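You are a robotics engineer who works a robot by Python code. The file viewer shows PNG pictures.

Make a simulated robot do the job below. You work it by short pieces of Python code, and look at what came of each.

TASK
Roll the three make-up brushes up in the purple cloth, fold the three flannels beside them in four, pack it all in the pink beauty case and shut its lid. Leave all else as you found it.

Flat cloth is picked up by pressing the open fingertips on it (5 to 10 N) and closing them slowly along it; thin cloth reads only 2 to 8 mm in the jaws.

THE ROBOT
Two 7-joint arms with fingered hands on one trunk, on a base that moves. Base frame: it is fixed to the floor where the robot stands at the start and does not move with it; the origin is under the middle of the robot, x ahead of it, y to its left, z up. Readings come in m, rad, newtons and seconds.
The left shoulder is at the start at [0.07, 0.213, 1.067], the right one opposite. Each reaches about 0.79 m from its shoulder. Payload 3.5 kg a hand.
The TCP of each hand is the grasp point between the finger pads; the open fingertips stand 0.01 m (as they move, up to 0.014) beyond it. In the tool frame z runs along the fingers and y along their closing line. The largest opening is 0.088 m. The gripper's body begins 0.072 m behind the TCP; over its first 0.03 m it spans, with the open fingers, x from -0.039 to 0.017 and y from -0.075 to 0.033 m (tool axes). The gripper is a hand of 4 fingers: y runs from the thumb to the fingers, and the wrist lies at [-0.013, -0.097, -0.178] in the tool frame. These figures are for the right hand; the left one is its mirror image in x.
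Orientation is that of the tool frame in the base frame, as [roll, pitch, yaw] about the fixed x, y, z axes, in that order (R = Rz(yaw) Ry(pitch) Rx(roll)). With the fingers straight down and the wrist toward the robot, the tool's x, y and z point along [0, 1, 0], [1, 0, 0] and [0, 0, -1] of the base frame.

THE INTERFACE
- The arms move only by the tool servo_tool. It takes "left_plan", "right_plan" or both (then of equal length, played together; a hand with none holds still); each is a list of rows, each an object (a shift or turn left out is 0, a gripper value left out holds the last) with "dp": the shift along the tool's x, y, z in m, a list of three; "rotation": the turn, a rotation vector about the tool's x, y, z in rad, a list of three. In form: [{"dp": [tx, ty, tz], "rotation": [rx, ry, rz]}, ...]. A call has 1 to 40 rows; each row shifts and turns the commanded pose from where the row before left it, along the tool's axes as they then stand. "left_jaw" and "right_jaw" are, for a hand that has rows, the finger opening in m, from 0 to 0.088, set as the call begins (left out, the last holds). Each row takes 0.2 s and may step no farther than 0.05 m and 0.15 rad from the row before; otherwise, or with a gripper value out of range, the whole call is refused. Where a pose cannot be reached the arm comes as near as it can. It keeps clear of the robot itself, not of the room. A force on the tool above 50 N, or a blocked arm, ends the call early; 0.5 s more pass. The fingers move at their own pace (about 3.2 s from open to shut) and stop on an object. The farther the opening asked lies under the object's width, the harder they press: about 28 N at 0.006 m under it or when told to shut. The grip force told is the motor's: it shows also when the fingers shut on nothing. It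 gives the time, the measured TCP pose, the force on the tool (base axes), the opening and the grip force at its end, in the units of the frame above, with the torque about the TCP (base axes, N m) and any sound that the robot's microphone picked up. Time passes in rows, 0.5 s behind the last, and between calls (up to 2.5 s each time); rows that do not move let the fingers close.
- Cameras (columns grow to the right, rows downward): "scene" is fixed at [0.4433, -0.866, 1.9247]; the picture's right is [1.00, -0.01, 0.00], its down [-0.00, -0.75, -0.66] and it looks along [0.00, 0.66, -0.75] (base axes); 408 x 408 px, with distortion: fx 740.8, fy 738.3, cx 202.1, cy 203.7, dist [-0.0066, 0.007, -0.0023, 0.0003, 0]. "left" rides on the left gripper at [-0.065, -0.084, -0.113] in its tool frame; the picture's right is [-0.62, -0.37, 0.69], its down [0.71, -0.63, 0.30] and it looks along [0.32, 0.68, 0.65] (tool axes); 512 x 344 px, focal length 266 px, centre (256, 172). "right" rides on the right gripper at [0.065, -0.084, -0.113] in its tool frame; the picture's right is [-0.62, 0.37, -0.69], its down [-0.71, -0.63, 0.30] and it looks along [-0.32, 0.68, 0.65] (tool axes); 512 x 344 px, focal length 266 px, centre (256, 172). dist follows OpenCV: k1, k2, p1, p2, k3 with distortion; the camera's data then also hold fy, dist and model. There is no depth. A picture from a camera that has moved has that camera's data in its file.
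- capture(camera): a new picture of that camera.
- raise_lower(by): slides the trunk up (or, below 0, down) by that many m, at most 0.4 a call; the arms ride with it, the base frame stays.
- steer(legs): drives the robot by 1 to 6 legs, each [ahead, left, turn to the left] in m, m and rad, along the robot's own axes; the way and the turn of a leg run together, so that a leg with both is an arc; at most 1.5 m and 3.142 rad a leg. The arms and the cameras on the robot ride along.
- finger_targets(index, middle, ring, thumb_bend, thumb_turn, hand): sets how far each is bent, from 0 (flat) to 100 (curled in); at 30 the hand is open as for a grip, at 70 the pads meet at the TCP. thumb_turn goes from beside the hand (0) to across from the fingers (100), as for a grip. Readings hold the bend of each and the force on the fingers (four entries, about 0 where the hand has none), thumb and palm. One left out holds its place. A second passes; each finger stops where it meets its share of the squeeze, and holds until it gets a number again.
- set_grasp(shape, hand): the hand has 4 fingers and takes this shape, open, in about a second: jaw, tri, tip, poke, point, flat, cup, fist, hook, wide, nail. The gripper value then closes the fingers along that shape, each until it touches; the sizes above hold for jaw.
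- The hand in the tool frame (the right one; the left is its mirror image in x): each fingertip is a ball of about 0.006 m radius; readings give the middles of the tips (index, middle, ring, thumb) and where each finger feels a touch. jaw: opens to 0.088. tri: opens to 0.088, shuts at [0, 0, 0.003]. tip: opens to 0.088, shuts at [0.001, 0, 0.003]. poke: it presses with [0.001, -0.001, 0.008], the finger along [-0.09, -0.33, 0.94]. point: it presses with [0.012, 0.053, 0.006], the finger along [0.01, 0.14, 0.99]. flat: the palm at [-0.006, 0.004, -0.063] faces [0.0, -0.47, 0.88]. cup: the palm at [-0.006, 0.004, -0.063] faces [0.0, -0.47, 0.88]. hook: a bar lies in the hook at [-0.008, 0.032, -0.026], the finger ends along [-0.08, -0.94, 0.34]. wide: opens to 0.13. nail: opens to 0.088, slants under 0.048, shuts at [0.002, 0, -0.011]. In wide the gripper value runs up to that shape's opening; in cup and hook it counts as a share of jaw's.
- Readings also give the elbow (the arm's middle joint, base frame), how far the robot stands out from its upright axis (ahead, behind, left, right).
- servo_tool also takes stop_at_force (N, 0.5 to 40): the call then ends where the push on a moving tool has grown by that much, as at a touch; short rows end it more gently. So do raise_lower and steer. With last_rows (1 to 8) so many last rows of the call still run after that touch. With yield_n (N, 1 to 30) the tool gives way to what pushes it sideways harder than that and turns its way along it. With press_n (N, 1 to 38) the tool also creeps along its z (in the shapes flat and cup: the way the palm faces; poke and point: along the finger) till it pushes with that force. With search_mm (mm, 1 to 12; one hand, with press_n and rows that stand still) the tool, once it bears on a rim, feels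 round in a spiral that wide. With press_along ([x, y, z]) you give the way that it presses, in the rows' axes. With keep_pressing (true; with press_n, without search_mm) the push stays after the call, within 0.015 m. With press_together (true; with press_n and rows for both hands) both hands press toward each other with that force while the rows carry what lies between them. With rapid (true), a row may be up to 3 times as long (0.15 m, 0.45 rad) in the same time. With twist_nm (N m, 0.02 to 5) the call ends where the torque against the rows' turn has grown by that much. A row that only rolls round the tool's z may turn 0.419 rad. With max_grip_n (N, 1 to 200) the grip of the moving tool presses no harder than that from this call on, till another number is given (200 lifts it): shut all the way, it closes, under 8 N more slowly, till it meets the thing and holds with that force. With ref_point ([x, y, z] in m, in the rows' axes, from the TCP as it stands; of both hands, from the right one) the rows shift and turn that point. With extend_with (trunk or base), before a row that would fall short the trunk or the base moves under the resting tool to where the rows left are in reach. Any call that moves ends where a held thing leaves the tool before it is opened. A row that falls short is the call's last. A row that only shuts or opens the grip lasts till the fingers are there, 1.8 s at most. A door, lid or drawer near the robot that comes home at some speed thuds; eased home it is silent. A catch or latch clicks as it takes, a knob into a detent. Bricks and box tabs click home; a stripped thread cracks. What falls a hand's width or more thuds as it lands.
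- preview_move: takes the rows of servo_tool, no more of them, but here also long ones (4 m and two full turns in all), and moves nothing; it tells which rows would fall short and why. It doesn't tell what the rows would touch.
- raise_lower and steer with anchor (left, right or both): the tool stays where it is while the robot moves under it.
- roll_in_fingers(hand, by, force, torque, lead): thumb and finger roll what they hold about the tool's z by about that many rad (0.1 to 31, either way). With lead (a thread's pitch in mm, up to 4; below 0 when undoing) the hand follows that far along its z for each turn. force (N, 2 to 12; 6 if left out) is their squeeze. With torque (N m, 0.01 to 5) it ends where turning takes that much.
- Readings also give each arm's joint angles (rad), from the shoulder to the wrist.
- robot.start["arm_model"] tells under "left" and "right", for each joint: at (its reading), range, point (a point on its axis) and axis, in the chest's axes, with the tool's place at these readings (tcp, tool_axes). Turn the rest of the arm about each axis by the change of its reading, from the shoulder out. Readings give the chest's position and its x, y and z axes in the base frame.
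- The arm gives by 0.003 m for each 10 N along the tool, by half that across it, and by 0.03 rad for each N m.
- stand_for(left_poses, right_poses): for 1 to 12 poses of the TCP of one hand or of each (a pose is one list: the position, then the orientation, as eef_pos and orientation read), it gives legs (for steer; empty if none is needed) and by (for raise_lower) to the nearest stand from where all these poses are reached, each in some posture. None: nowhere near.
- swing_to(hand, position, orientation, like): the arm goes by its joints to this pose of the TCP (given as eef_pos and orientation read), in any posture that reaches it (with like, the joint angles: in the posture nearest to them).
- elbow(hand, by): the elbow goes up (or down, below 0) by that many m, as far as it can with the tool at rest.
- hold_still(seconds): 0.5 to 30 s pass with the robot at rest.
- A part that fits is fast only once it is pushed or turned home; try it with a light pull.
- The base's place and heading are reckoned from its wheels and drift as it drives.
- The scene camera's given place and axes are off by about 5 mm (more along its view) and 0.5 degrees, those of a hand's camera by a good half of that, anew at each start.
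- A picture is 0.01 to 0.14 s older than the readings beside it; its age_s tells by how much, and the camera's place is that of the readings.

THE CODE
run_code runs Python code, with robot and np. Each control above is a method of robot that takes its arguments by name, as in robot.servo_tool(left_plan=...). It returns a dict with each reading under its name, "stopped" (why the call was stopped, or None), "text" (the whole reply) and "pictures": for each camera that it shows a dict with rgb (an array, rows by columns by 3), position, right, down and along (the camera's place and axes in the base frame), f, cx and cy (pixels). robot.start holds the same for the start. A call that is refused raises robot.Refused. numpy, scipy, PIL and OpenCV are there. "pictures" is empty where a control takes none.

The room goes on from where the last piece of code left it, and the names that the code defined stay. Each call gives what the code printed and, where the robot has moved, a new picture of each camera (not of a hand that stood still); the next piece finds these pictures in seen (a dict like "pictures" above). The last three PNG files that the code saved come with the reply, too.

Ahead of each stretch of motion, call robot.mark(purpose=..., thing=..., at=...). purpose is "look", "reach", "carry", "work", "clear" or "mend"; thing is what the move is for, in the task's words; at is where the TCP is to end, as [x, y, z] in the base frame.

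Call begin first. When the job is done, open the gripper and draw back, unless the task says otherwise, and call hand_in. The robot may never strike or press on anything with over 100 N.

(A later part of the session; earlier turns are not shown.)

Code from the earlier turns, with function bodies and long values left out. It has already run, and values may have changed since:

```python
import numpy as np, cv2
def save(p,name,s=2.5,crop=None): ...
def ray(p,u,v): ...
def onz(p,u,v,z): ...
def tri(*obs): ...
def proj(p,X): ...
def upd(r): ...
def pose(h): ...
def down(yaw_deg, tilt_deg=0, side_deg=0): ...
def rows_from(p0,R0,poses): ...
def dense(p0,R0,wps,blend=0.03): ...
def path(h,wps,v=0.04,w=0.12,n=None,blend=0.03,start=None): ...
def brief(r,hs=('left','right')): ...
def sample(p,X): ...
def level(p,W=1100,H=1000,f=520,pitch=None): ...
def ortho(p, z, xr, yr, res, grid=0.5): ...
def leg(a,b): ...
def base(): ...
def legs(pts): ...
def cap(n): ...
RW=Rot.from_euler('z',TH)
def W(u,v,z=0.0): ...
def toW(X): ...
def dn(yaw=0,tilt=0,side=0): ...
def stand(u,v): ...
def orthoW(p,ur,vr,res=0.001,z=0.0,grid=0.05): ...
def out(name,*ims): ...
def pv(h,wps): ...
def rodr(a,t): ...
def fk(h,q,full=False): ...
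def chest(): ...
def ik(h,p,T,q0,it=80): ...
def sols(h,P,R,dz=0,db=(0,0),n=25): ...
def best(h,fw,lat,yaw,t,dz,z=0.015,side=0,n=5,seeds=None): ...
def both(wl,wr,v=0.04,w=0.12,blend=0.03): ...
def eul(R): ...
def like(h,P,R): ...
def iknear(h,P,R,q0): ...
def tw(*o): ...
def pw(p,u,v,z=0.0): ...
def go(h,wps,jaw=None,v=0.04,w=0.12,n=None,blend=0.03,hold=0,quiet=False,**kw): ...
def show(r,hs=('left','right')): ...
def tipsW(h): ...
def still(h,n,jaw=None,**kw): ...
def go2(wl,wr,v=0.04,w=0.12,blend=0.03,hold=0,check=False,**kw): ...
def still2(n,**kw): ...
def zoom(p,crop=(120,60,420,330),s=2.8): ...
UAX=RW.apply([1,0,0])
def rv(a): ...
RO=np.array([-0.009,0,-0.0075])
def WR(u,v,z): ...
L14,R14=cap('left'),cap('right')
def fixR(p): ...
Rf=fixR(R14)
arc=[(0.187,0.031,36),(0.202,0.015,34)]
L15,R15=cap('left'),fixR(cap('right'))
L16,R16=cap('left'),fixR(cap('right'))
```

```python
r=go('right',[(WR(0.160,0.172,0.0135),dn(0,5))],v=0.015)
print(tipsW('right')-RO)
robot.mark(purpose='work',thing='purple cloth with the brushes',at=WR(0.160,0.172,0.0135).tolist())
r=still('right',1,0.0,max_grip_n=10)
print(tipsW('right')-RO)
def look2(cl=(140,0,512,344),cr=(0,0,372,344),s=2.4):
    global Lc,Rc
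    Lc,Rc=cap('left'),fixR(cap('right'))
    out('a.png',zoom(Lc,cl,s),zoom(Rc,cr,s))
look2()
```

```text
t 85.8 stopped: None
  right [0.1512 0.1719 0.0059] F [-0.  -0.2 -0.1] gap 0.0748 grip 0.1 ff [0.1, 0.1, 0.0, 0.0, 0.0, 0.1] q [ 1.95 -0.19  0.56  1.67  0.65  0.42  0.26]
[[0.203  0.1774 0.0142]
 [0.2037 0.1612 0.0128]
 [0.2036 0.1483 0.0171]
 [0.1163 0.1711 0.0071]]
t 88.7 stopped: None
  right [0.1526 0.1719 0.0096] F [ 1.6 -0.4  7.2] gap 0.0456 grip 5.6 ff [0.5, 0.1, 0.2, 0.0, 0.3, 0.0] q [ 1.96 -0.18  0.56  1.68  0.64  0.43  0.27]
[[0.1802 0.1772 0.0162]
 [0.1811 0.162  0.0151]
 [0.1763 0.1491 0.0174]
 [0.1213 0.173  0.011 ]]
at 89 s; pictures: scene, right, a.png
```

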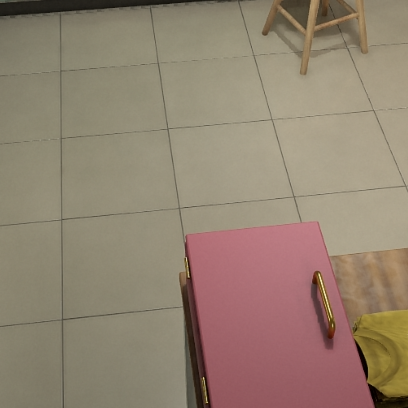

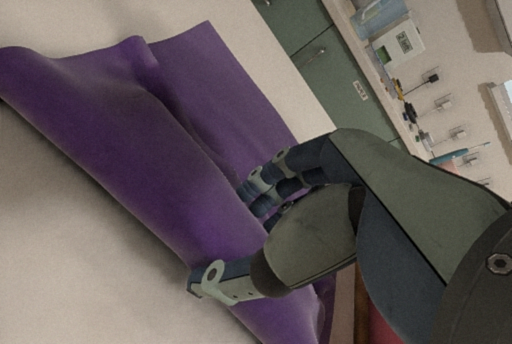

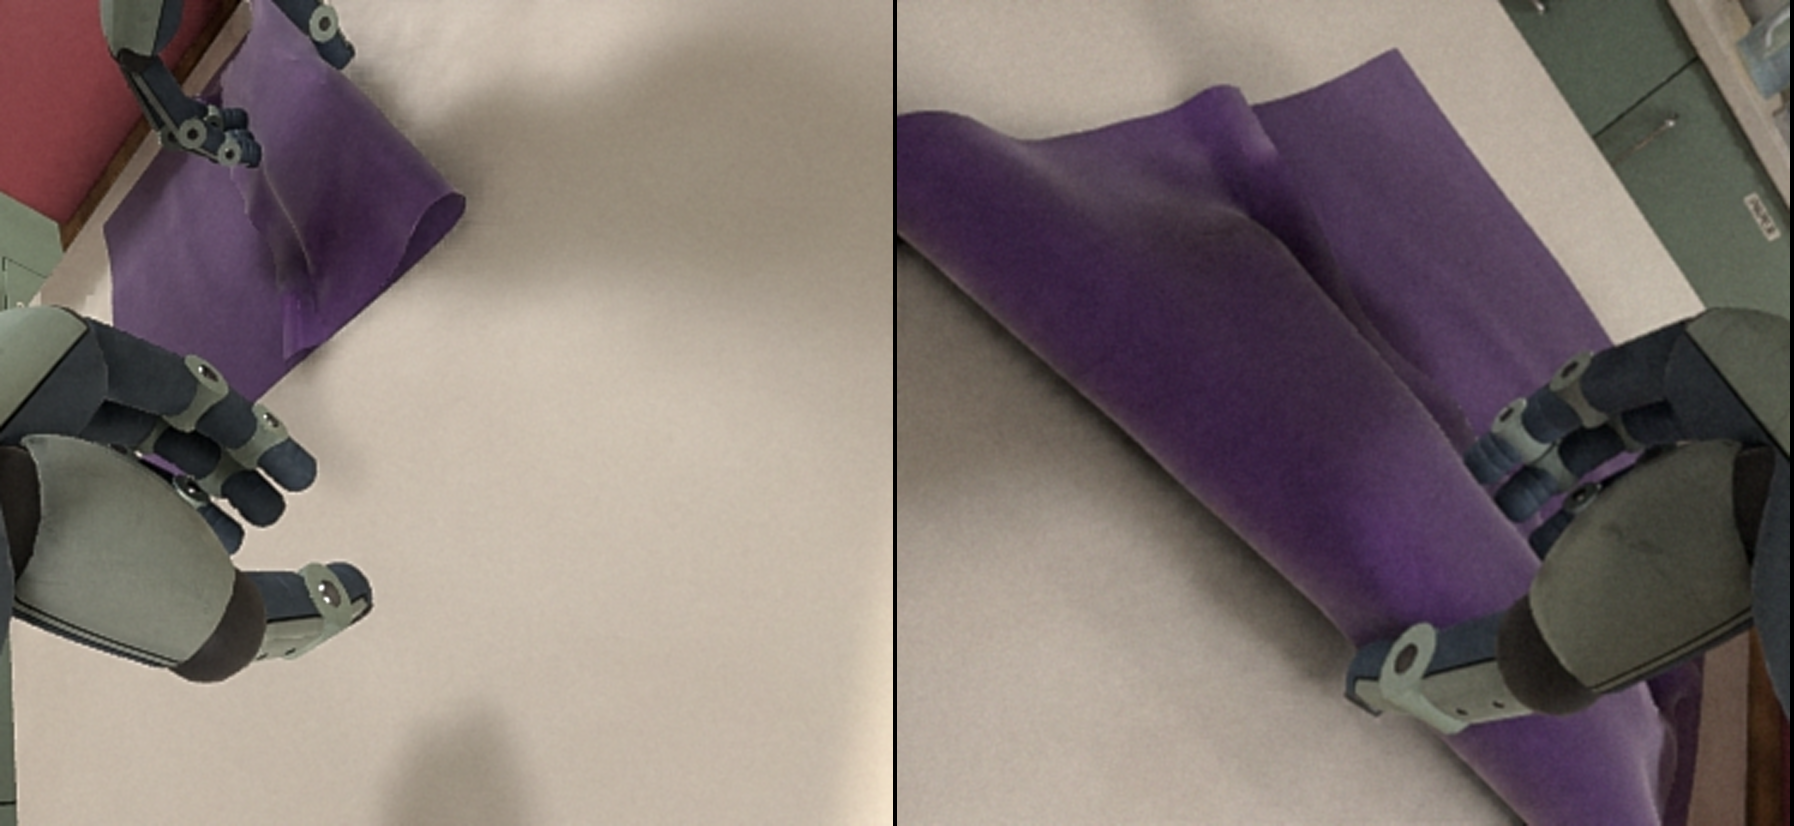

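```python
robot.mark(purpose='mend',thing='purple cloth with the brushes',at=WR(0.152,0.172,0.011).tolist())
r=go('right',[(WR(0.156,0.172,0.016),dn(0,-2)),(WR(0.154,0.172,0.0125),dn(0,-3))],jaw=0.06,n=5,blend=0.003)
print(tipsW('right')-RO)
r=still('right',6,0.0,max_grip_n=10,press_n=2)
print(tipsW('right')-RO)
look2()
```

```text
t 91.2 stopped: None
  right [0.1435 0.1722 0.0019] F [-0.1  0.   0.9] gap 0.0616 grip 0.1 ff [0.1, 0.0, 0.0, 0.0, 0.0, 0.0] q [ 1.96 -0.16  0.57  1.62  0.61  0.24  0.19]
[[0.1882 0.1768 0.0033]
 [0.1884 0.1634 0.004 ]
 [0.1881 0.149  0.0077]
 [0.1163 0.1729 0.0085]]
t 94.9 stopped: None
  right [0.1433 0.1724 0.0024] F [ 0.2 -0.1  1.3] gap 0.0448 grip 10.6 ff [3.0, 0.3, 0.2, 0.1, 5.6, 0.0] q [ 1.96 -0.16  0.57  1.62  0.61  0.24  0.19]
[[0.1689 0.177  0.0063]
 [0.1676 0.1633 0.0044]
 [0.1661 0.1493 0.0072]
 [0.107  0.1745 0.0105]]
at 95 s; pictures: scene, right, a.png
```

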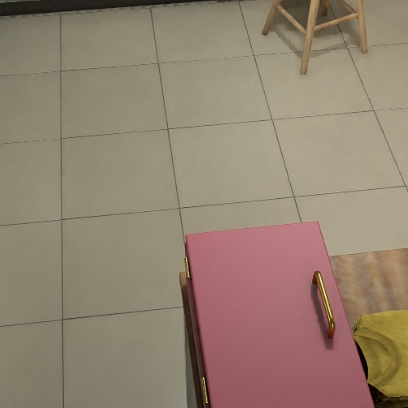

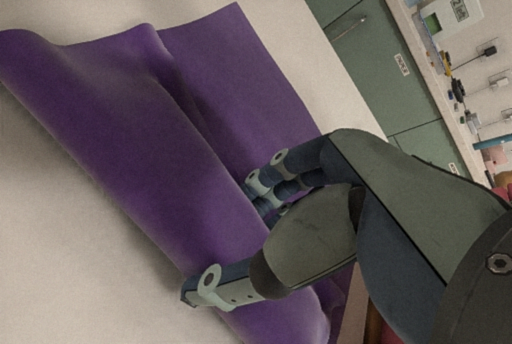

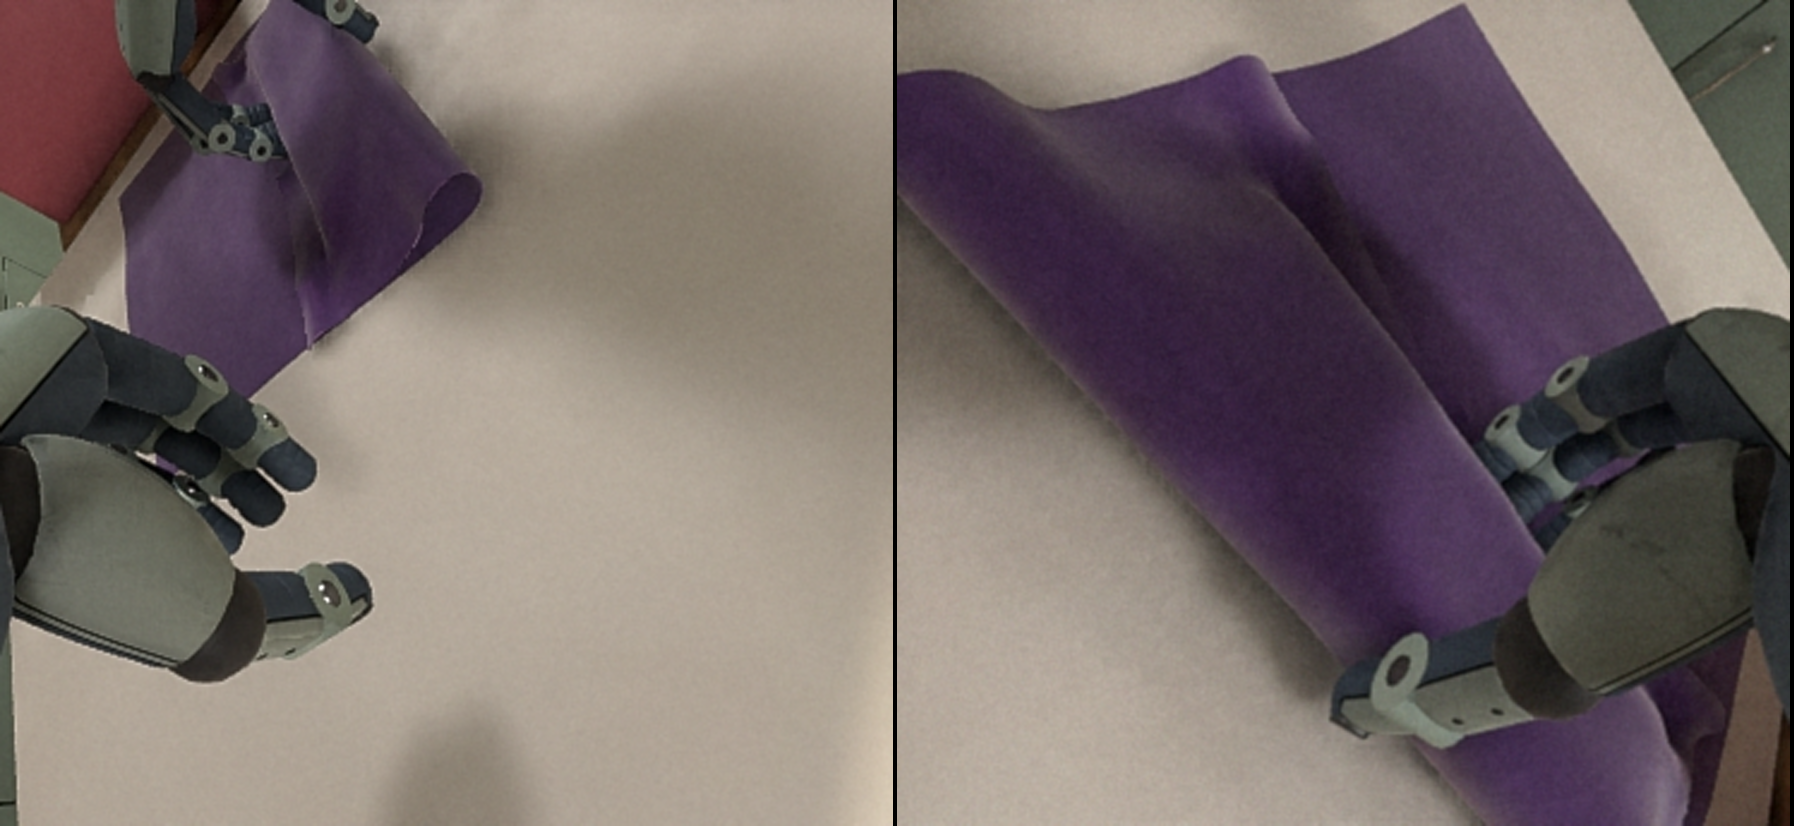

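```python
robot.mark(purpose='work',thing='purple cloth with the brushes',at=WR(0.16,0.172,0.025).tolist())
def arcposes(h,piv,angs,lifts,shifts=None):
    p0,R0=pose(h);o=[]
    for i,(a,l) in enumerate(zip(angs,lifts)):
        s=shifts[i] if shifts else 0
        o.append((piv+rv(a).apply(p0-piv)+np.array([0,0,l])+UAX*s,rv(a)*R0))
    return o
piv=WR(0.168,0.172,0.006)
wp=arcposes('right',piv,[10,20,30,40,48],[0.003,0.006,0.008,0.010,0.012],[-0.002,-0.005,-0.008,-0.012,-0.015])
print(robot.preview_move(right_plan=path('right',wp,0.015,0.09,blend=0.003))['text'])
r=go('right',wp,v=0.015,w=0.09,blend=0.003)
print(tipsW('right')-RO)
look2()
```

```text
every row is in reach
right fingertips at the last pose, as now bent (base frame): [[0.696, -0.599, 0.852], [0.695, -0.585, 0.852], [0.693, -0.571, 0.855], [0.732, -0.591, 0.9]]
t 98.2 stopped: None
  right [0.1386 0.173  0.0238] F [-0.5 -0.3 -1.3] gap 0.0443 grip 9.9 ff [4.0, 1.4, 0.0, 0.0, 4.7, 0.0] q [ 1.62 -0.32  0.25  0.55  0.5  -1.27 -0.1 ]
[[0.1555 0.1786 0.0159]
 [0.1537 0.1639 0.0162]
 [0.1558 0.1498 0.0224]
 [0.1176 0.1749 0.0653]]
at 99 s; pictures: scene, right, a.png
```

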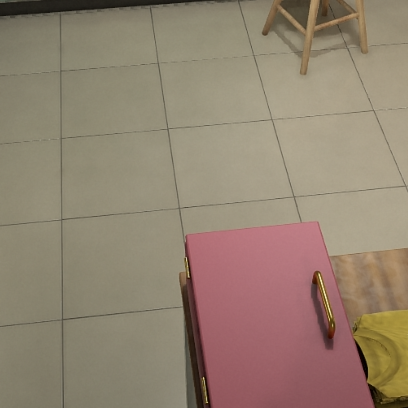

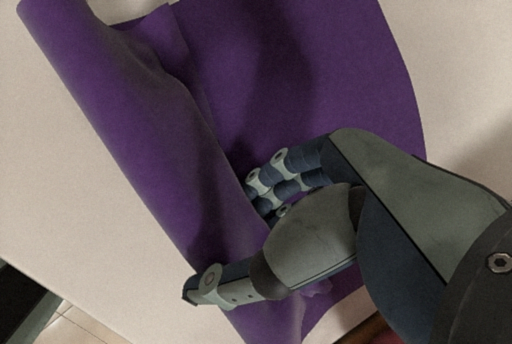

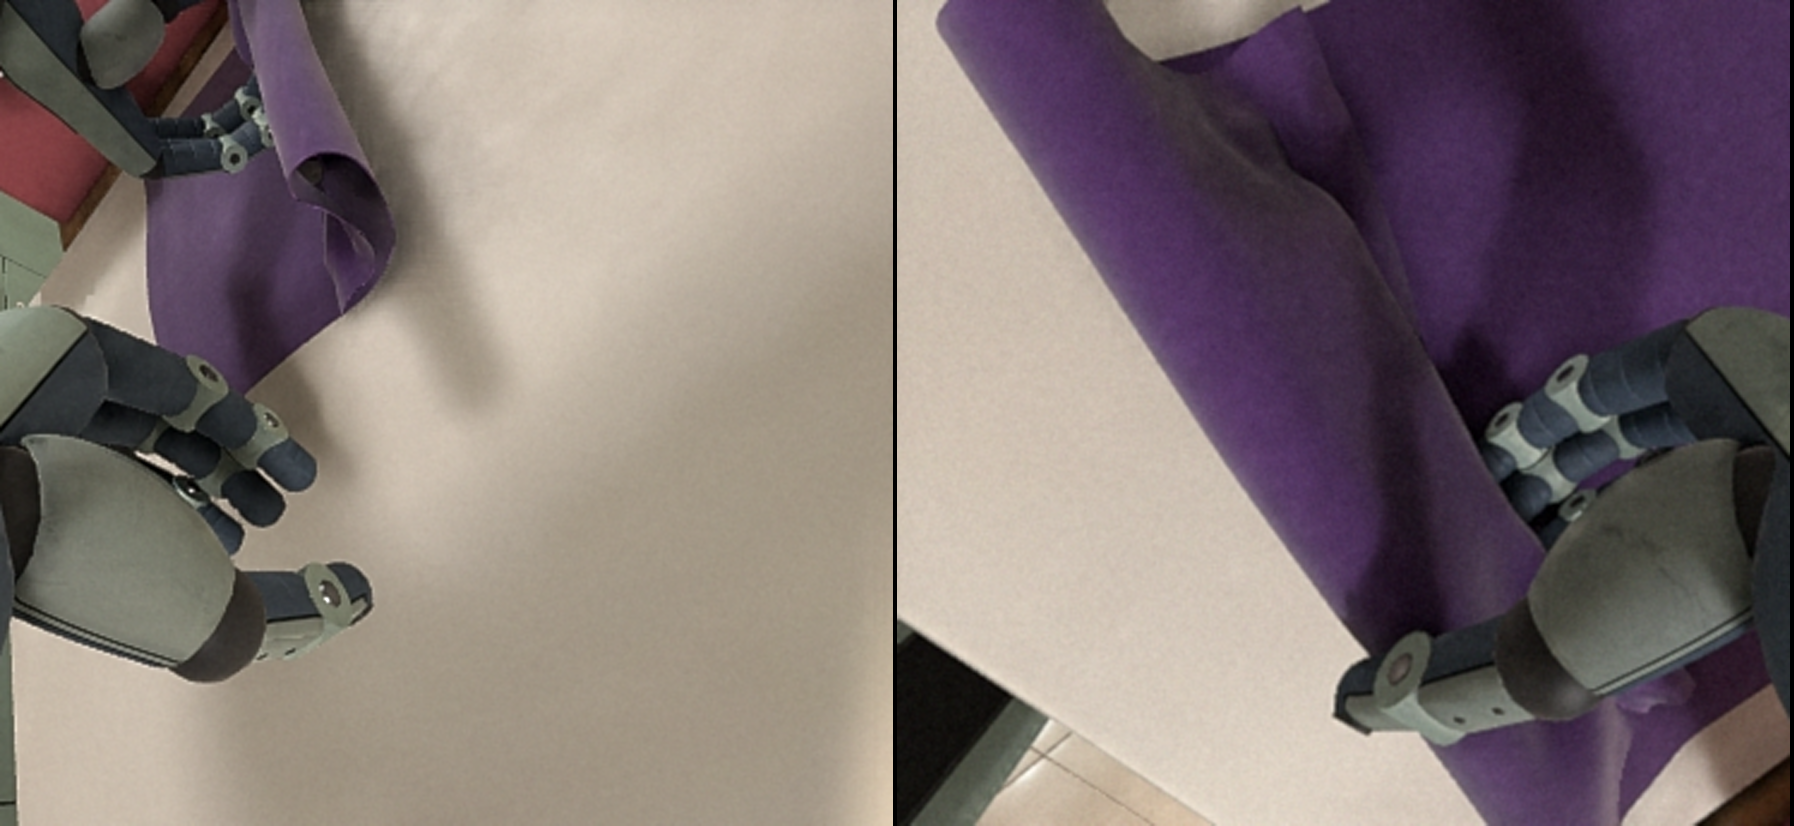

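```python
out('a.png',zoom(Lc,(190,0,340,170),6),zoom(Rc,(60,0,280,200),5))
print('hem tip',pw(Lc,283,131,0.003),'base edge',pw(Lc,243,160,0.002),'far',pw(Rc,426,150,0.002),pw(Rc,385,10,0.002))
```

```text
hem tip [0.1917 0.2867 0.003 ] base edge [0.2463 0.2717 0.002 ] far [0.2706 0.1128 0.002 ] [0.2888 0.2085 0.002 ]
at 99 s; pictures: none, as the robot has not moved
```

```python
out('z1.png',zoom(Lc,(190,0,340,170),5),zoom(Rc,(60,0,280,200),4))
```

```text
at 99 s; pictures: z1.png
```

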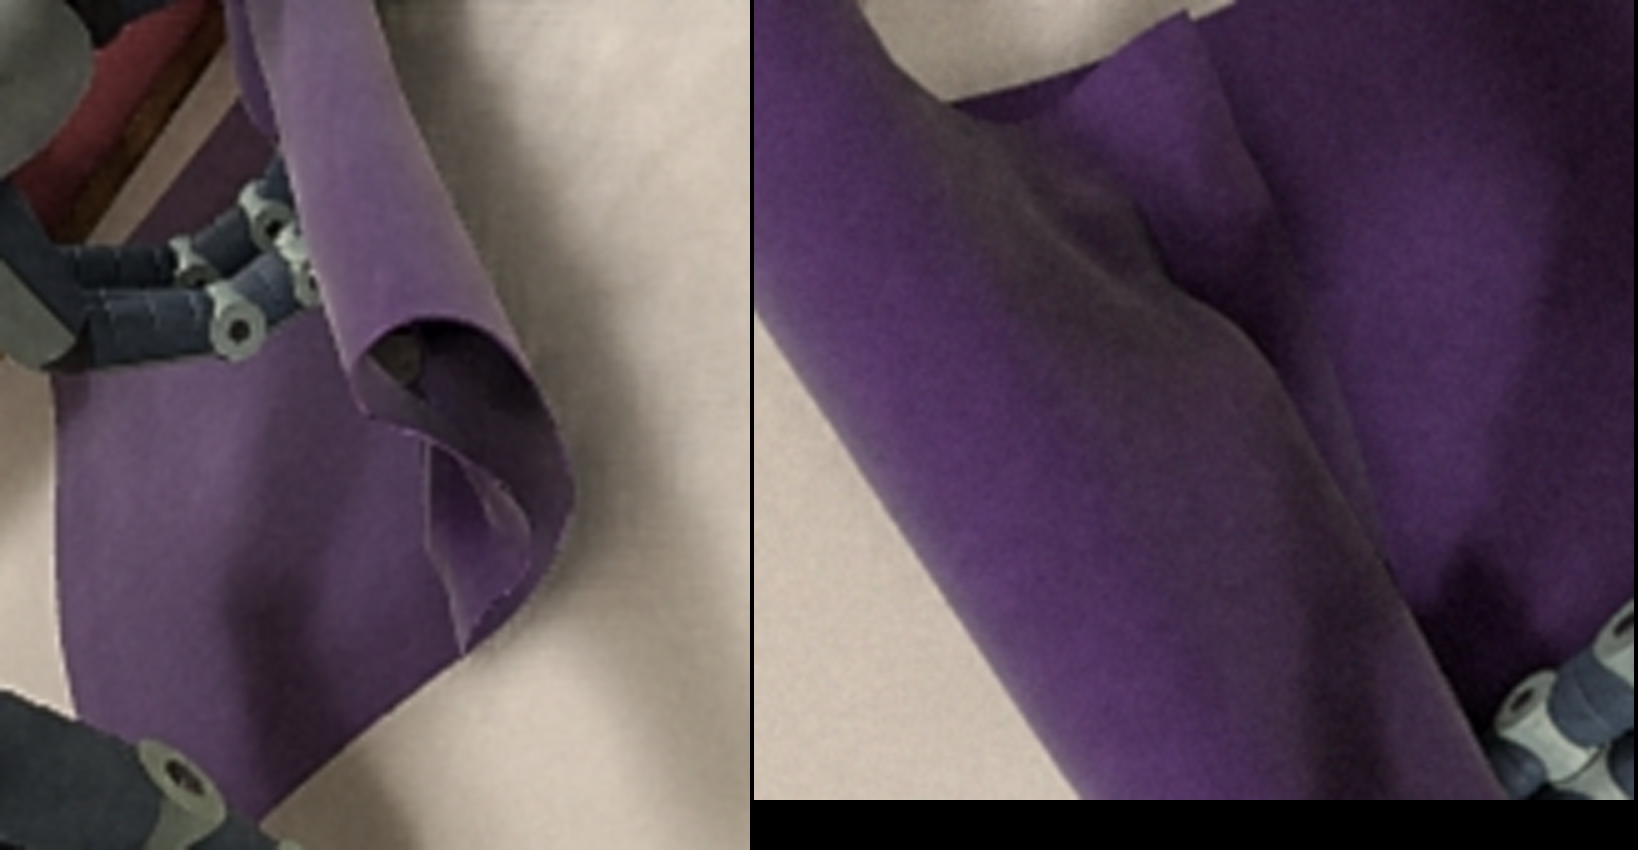

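View /workdir/runs/start0/z1.png

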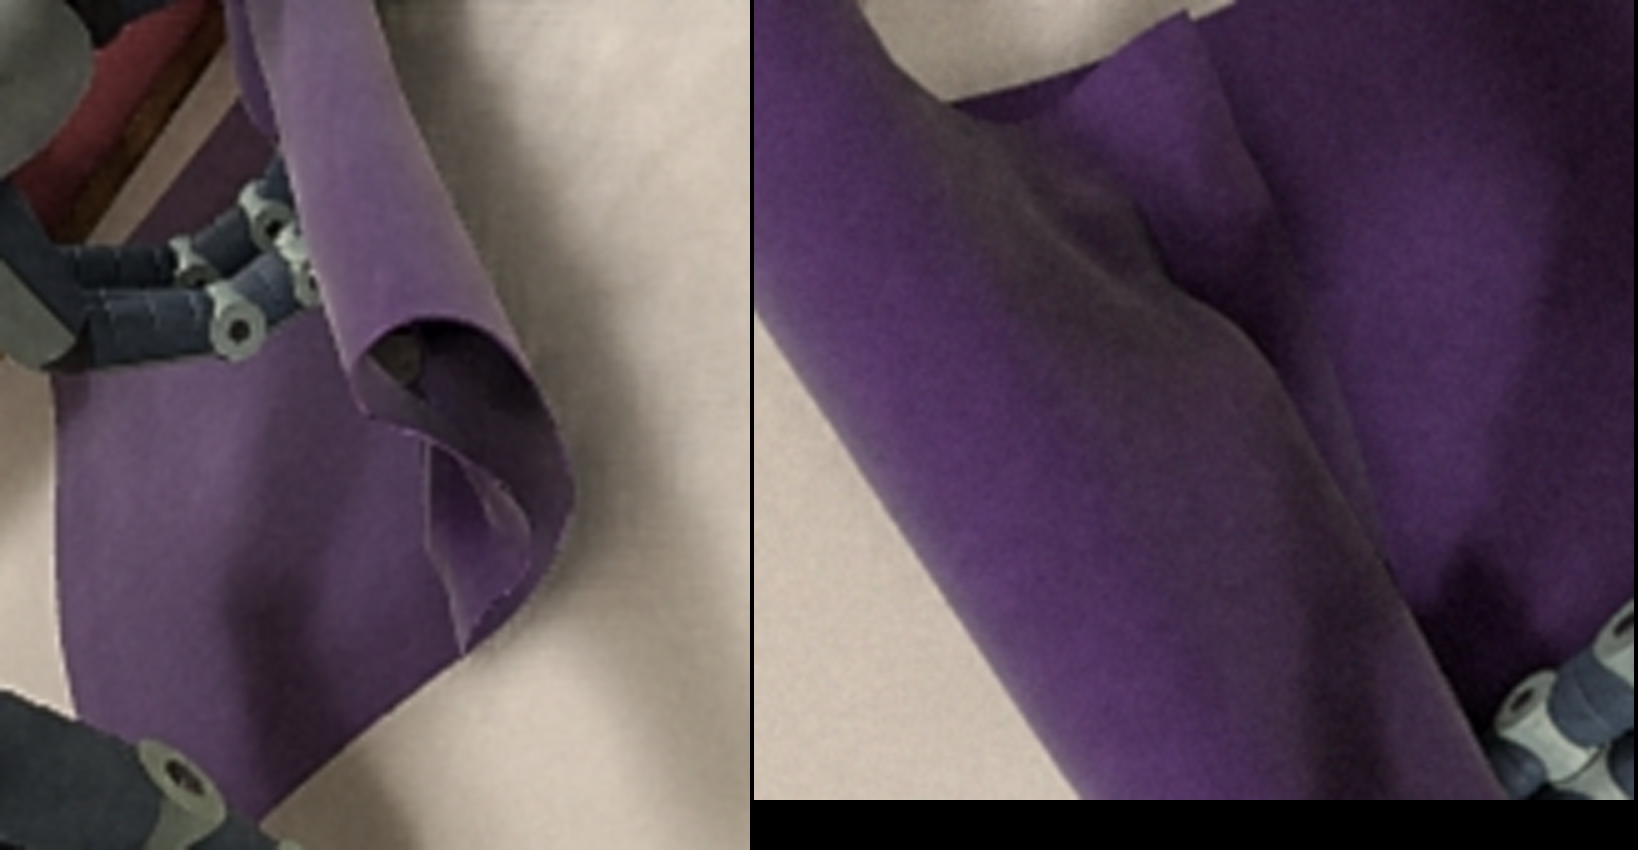

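```python
piv=WR(0.155,0.172,0.016)
wp=arcposes('right',piv,[-3,-8,-14],[-0.001,-0.004,-0.009],[0.012,0.022,0.027])
print(robot.preview_move(right_plan=path('right',wp,0.012,0.09,blend=0.003))['text'])
r=go('right',wp,v=0.012,w=0.09,blend=0.003)
print(tipsW('right')-RO)
look2();out('b.png',zoom(Lc,(170,0,340,170),5),zoom(Rc,(60,0,280,200),4))
```

```text
every row is in reach
right fingertips at the last pose, as now bent (base frame): [[0.67, -0.602, 0.842], [0.669, -0.588, 0.843], [0.668, -0.574, 0.848], [0.716, -0.593, 0.881]]
t 100.4 stopped: None
  right [0.1607 0.1731 0.0124] F [-0.2 -0.3 -0.8] gap 0.0443 grip 10.4 ff [3.9, 1.4, 0.1, 0.0, 4.7, 0.1] q [ 1.75 -0.26  0.44  0.84  0.6  -0.83 -0.13]
[[0.1811 0.1787 0.0069]
 [0.1793 0.164  0.0068]
 [0.1798 0.1499 0.0134]
 [0.1323 0.1751 0.0456]]
at 101 s; pictures: scene, right, a.png, b.png
```

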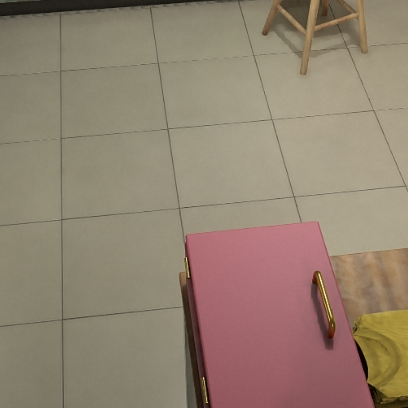

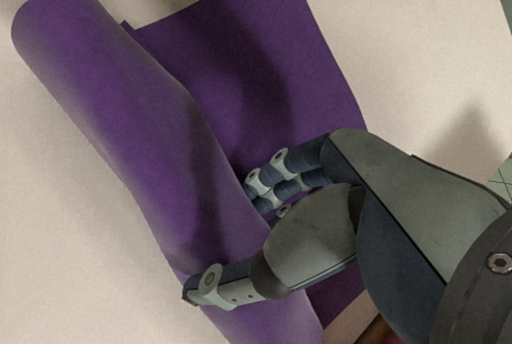

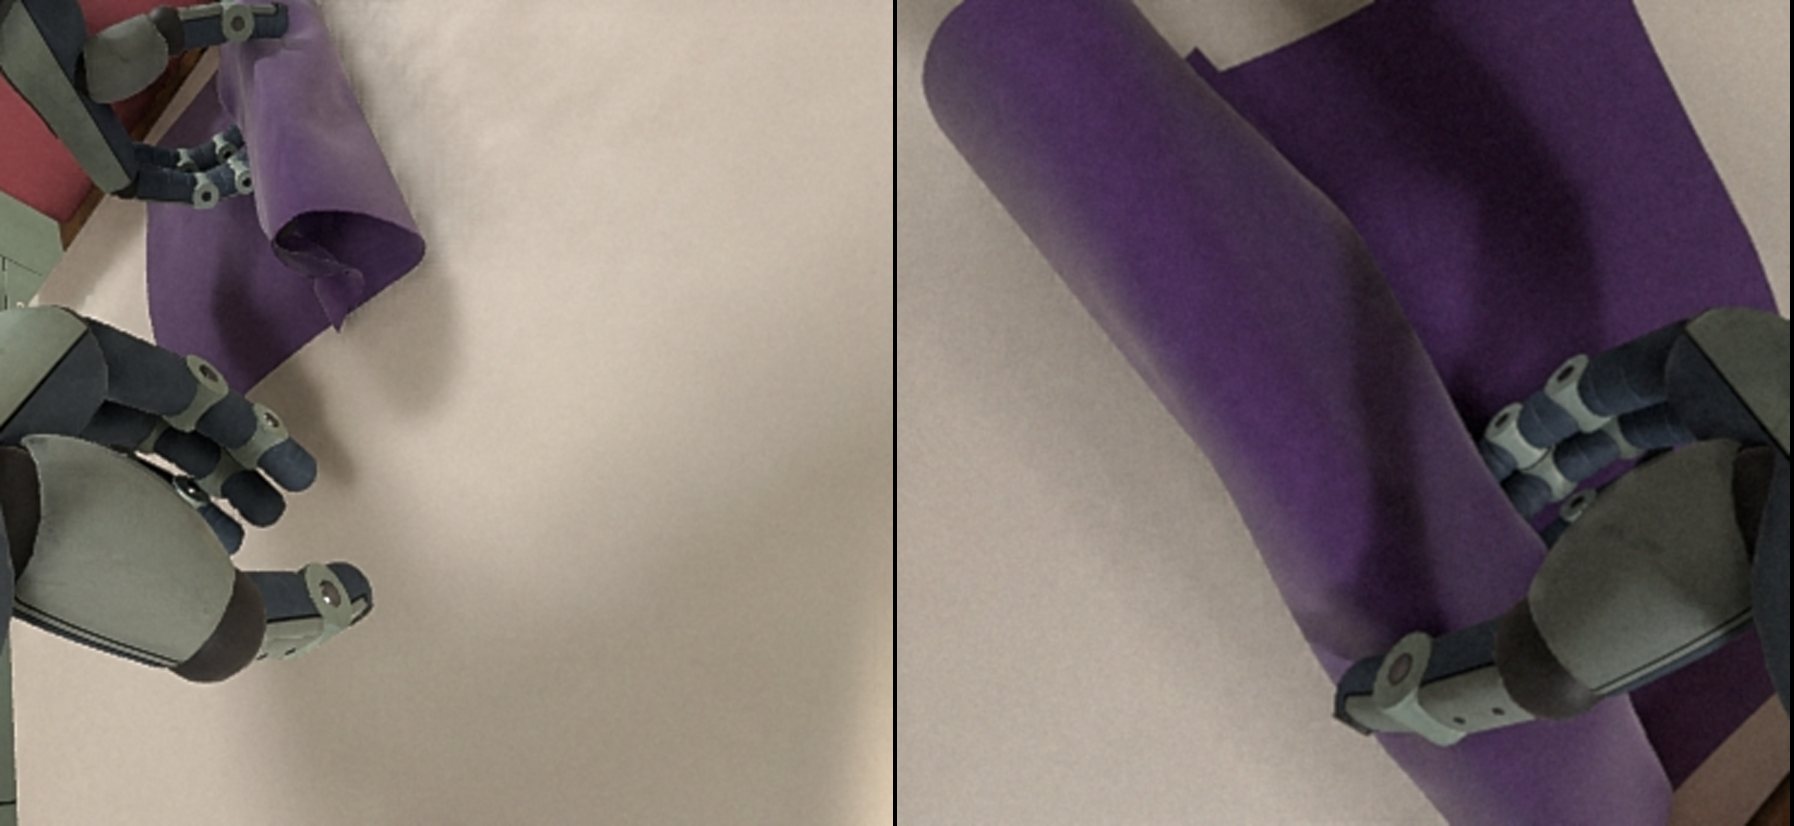

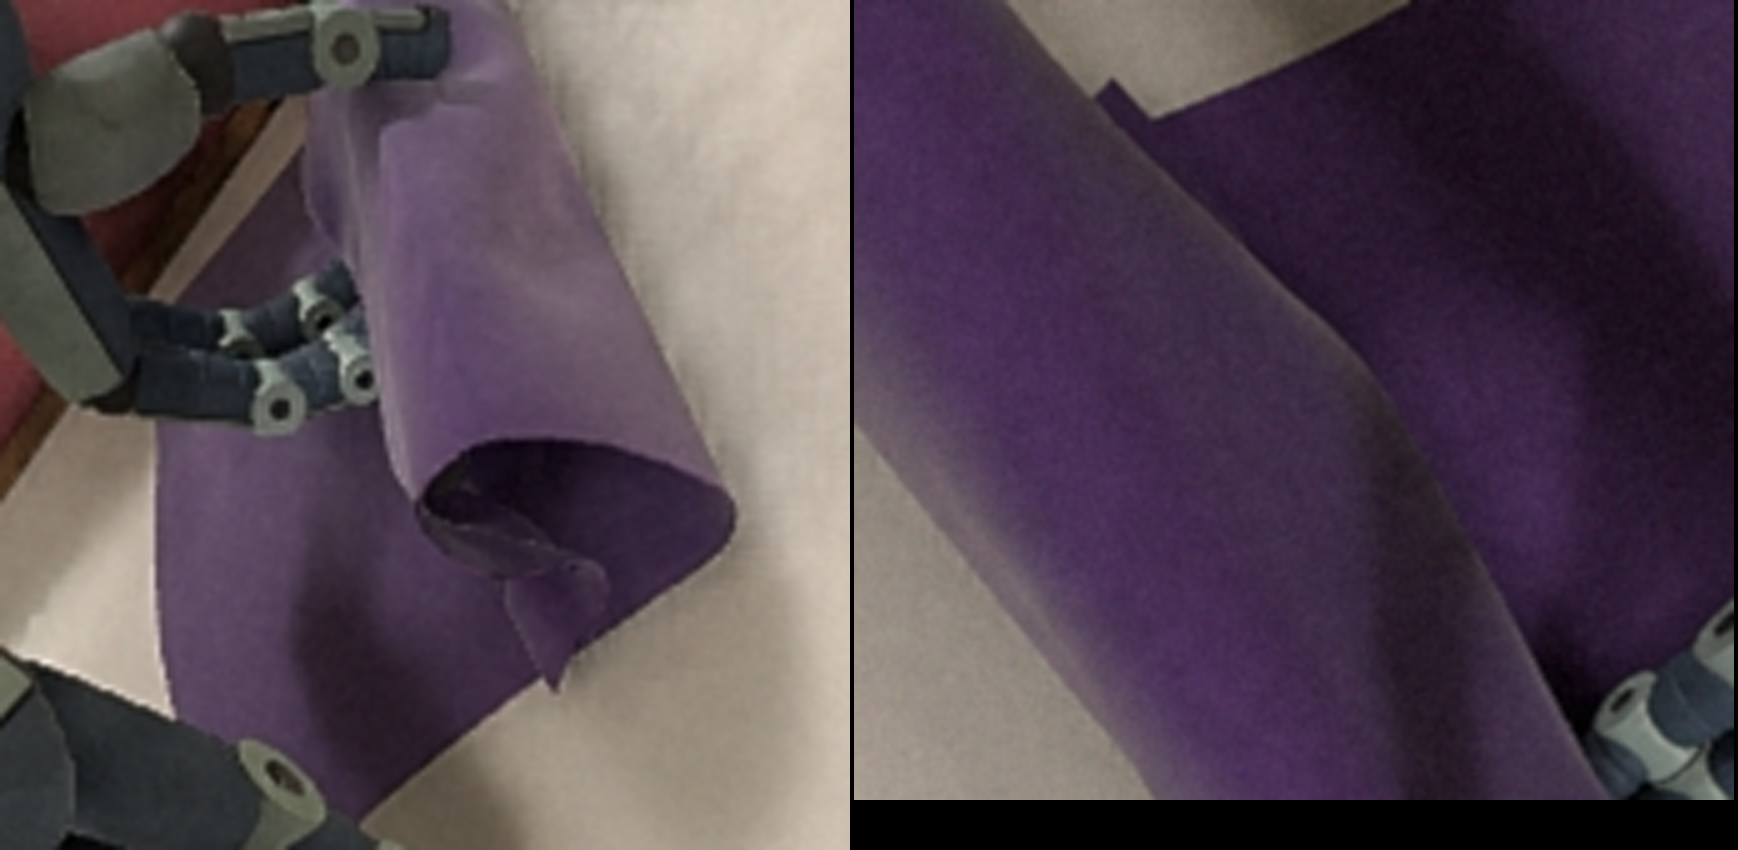

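```python
p0,R0=pose('right')
robot.mark(purpose='clear',thing='purple cloth with the brushes',at=WR(0.17,0.172,0.06).tolist())
r=go('right',[(p0+np.array([0,0,0.007])+UAX*0.004,R0)],jaw=0.066,n=3,hold=1)
print(tipsW('right')-RO)
r=go('right',[(WR(0.186,0.172,0.033),dn(0,-30)),(WR(0.175,0.172,0.075),dn(0,-10))],v=0.02,w=0.1,blend=0.01)
look2();out('b.png',zoom(Lc,(170,0,340,170),5),orthoW(Rc,(0.05,0.35),(0.0,0.4),0.0005,0.015))
```

```text
t 102.2 stopped: None
  right [0.1645 0.1735 0.0215] F [-2.2 -0.7  4.4] gap 0.0664 grip 0.1 ff [0.1, 0.1, 0.0, 0.0, 0.0, 0.1] q [ 1.76 -0.26  0.43  0.81  0.6  -0.86 -0.14]
[[0.2018 0.1787 0.0023]
 [0.2021 0.1645 0.0027]
 [0.2043 0.1506 0.0053]
 [0.1407 0.1739 0.0509]]
t 104.0 stopped: None
  right [0.1654 0.1711 0.0662] F [-0.1 -0.2 -0.4] gap 0.0667 grip 0.0 ff [0.0, 0.1, 0.0, 0.0, 0.1, 0.1] q [ 2.06 -0.08  0.66  1.51  0.65 -0.07  0.05]
at 104 s; pictures: scene, right, a.png, b.png
```

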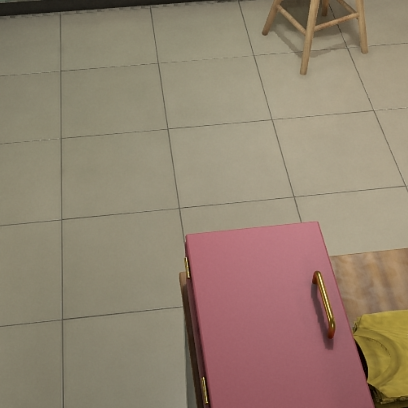

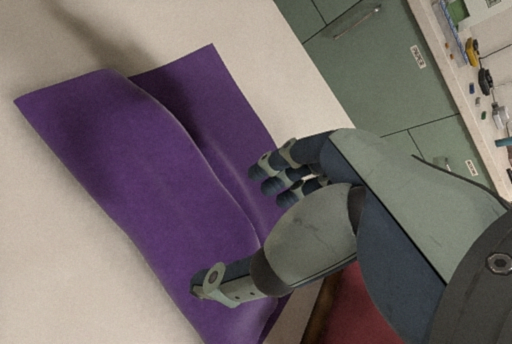

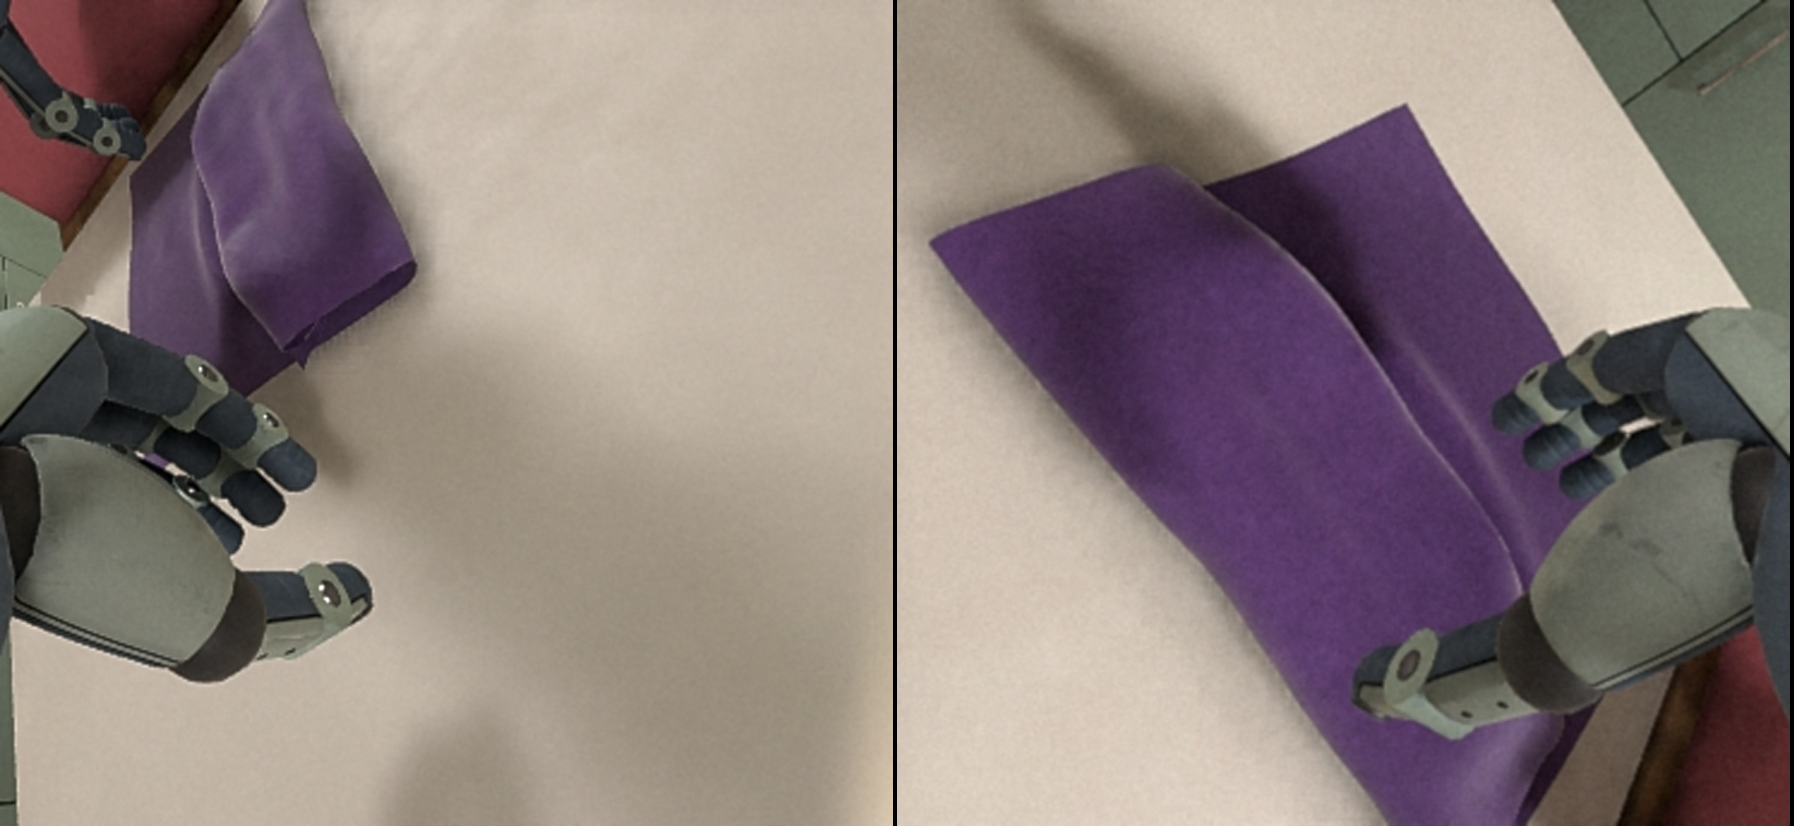

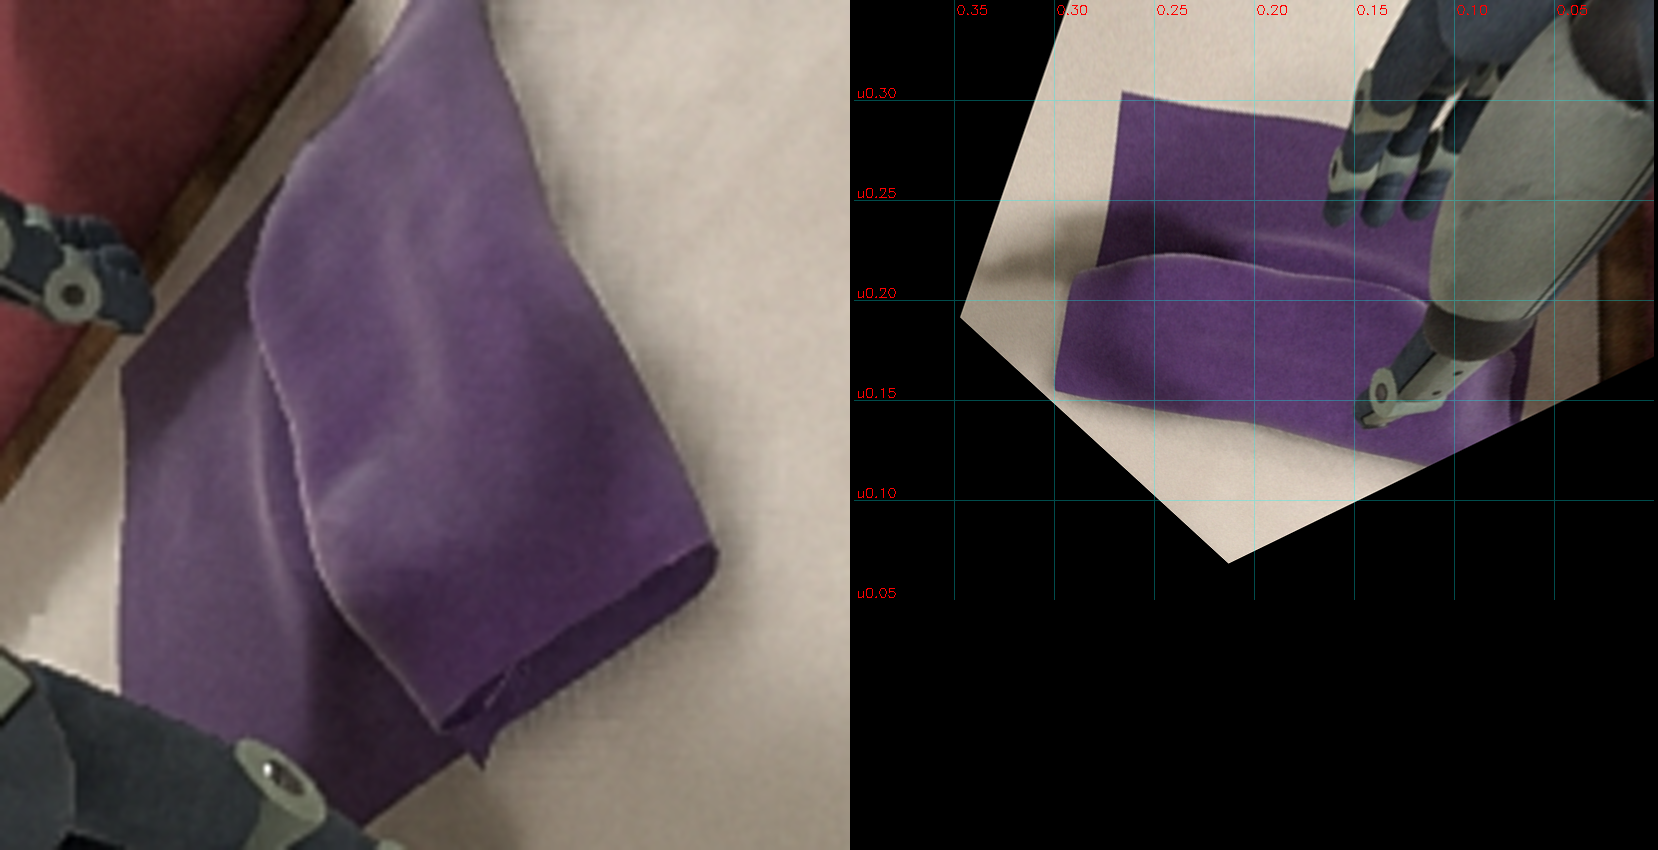

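```python
def enh(im,lo=1,hi=99,clip=3.0):
    g=cv2.cvtColor(im,cv2.COLOR_RGB2LAB);g[...,0]=cv2.createCLAHE(clip,(3,3)).apply(g[...,0]);return cv2.cvtColor(g,cv2.COLOR_LAB2RGB)
def avg(n,k=4):
    ps=[cap(n) for _ in range(k)];p=dict(ps[0]);p['rgb']=np.mean([q['rgb'] for q in ps],0).round().astype(np.uint8);return fixR(p) if n=='right' else p
La,Ra=avg('left',6),avg('right',6)
print(np.abs(La['rgb'].astype(int)-Lc['rgb']).mean())
def stretch(im,lo,hi):
    g=im.astype(float).mean(2);g=np.clip((g-lo)/(hi-lo),0,1)*255;return np.dstack([g]*3).astype(np.uint8)
out('b.png',stretch(orthoW(La,(0.08,0.33),(0.0,0.34),0.0004,0.018,grid=0),45,125),stretch(orthoW(Ra,(0.08,0.33),(0.0,0.34),0.0004,0.018,grid=0),40,95))
for px in [(249,46),(257,80),(234,102),(245,92),(220,58)]: print(px,pw(La,*px,0.018))
```

```text
2.2782275769137597
(249, 46) [0.1655 0.1571 0.018 ]
(257, 80) [0.1806 0.2189 0.018 ]
(234, 102) [0.2168 0.2106 0.018 ]
(245, 92) [0.1992 0.2154 0.018 ]
(220, 58) [0.206 0.11  0.018]
at 104 s; pictures: b.png
```

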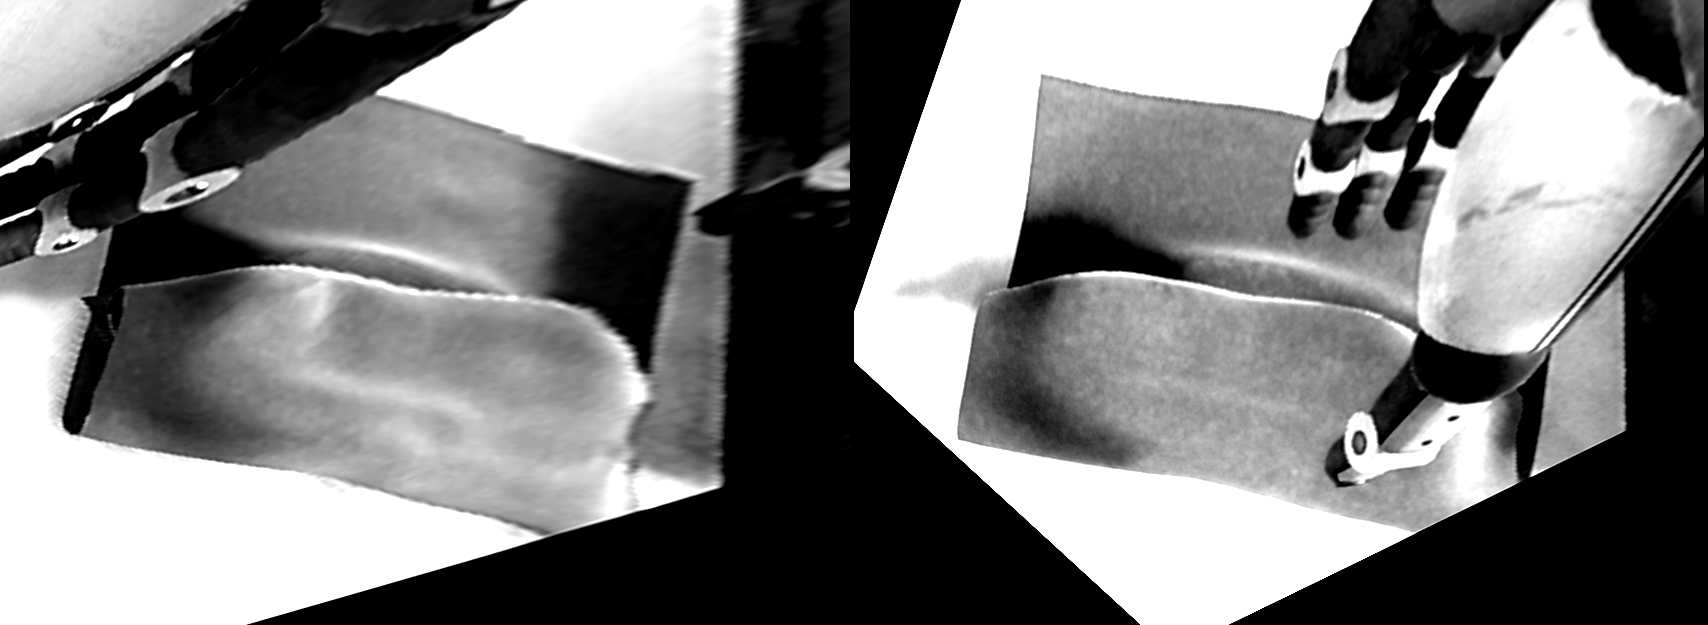

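```python
robot.mark(purpose='reach',thing='purple cloth with the brushes',at=WR(0.171,0.175,0.012).tolist())
wl=[(W(0.26,0.28,0.06),dn(-62,5)),(W(0.282,0.185,0.03),dn(-50,4))]
wr=[(WR(0.171,0.176,0.05),dn(-9,-3)),(WR(0.171,0.176,0.012),dn(-9,-2))]
r=go2(wl,wr,v=0.025,blend=0.015,check=True,right_jaw=0.088,left_jaw=0.012)
print(tipsW('right')-RO,tipsW('left'))
look2()
```

```text
t 107.2 stopped: None
  left [0.2817 0.1844 0.0292] F [-0.2  0.1 -0.5] gap 0.0127 grip 0.1 ff [0.0, 0.1, 0.0, 0.0, 0.0, 0.1] q [ 1.5   0.04  1.17  0.66  0.51 -0.34 -1.54]
  right [0.1626 0.1749 0.0033] F [-0.1 -0.2 -0.1] gap 0.0861 grip 0.1 ff [0.0, 0.0, 0.1, 0.0, 0.0, 0.1] q [ 1.91 -0.2   0.61  1.49  0.75  0.19  0.3 ]
[[0.2214 0.1728 0.0065]
 [0.2194 0.1581 0.0059]
 [0.2166 0.1432 0.0094]
 [0.1212 0.1829 0.0113]] [[0.2855 0.172  0.027 ]
 [0.2967 0.1806 0.0265]
 [0.3076 0.1891 0.0297]
 [0.2738 0.1941 0.0259]]
at 107 s; pictures: scene, right, left, a.png
```

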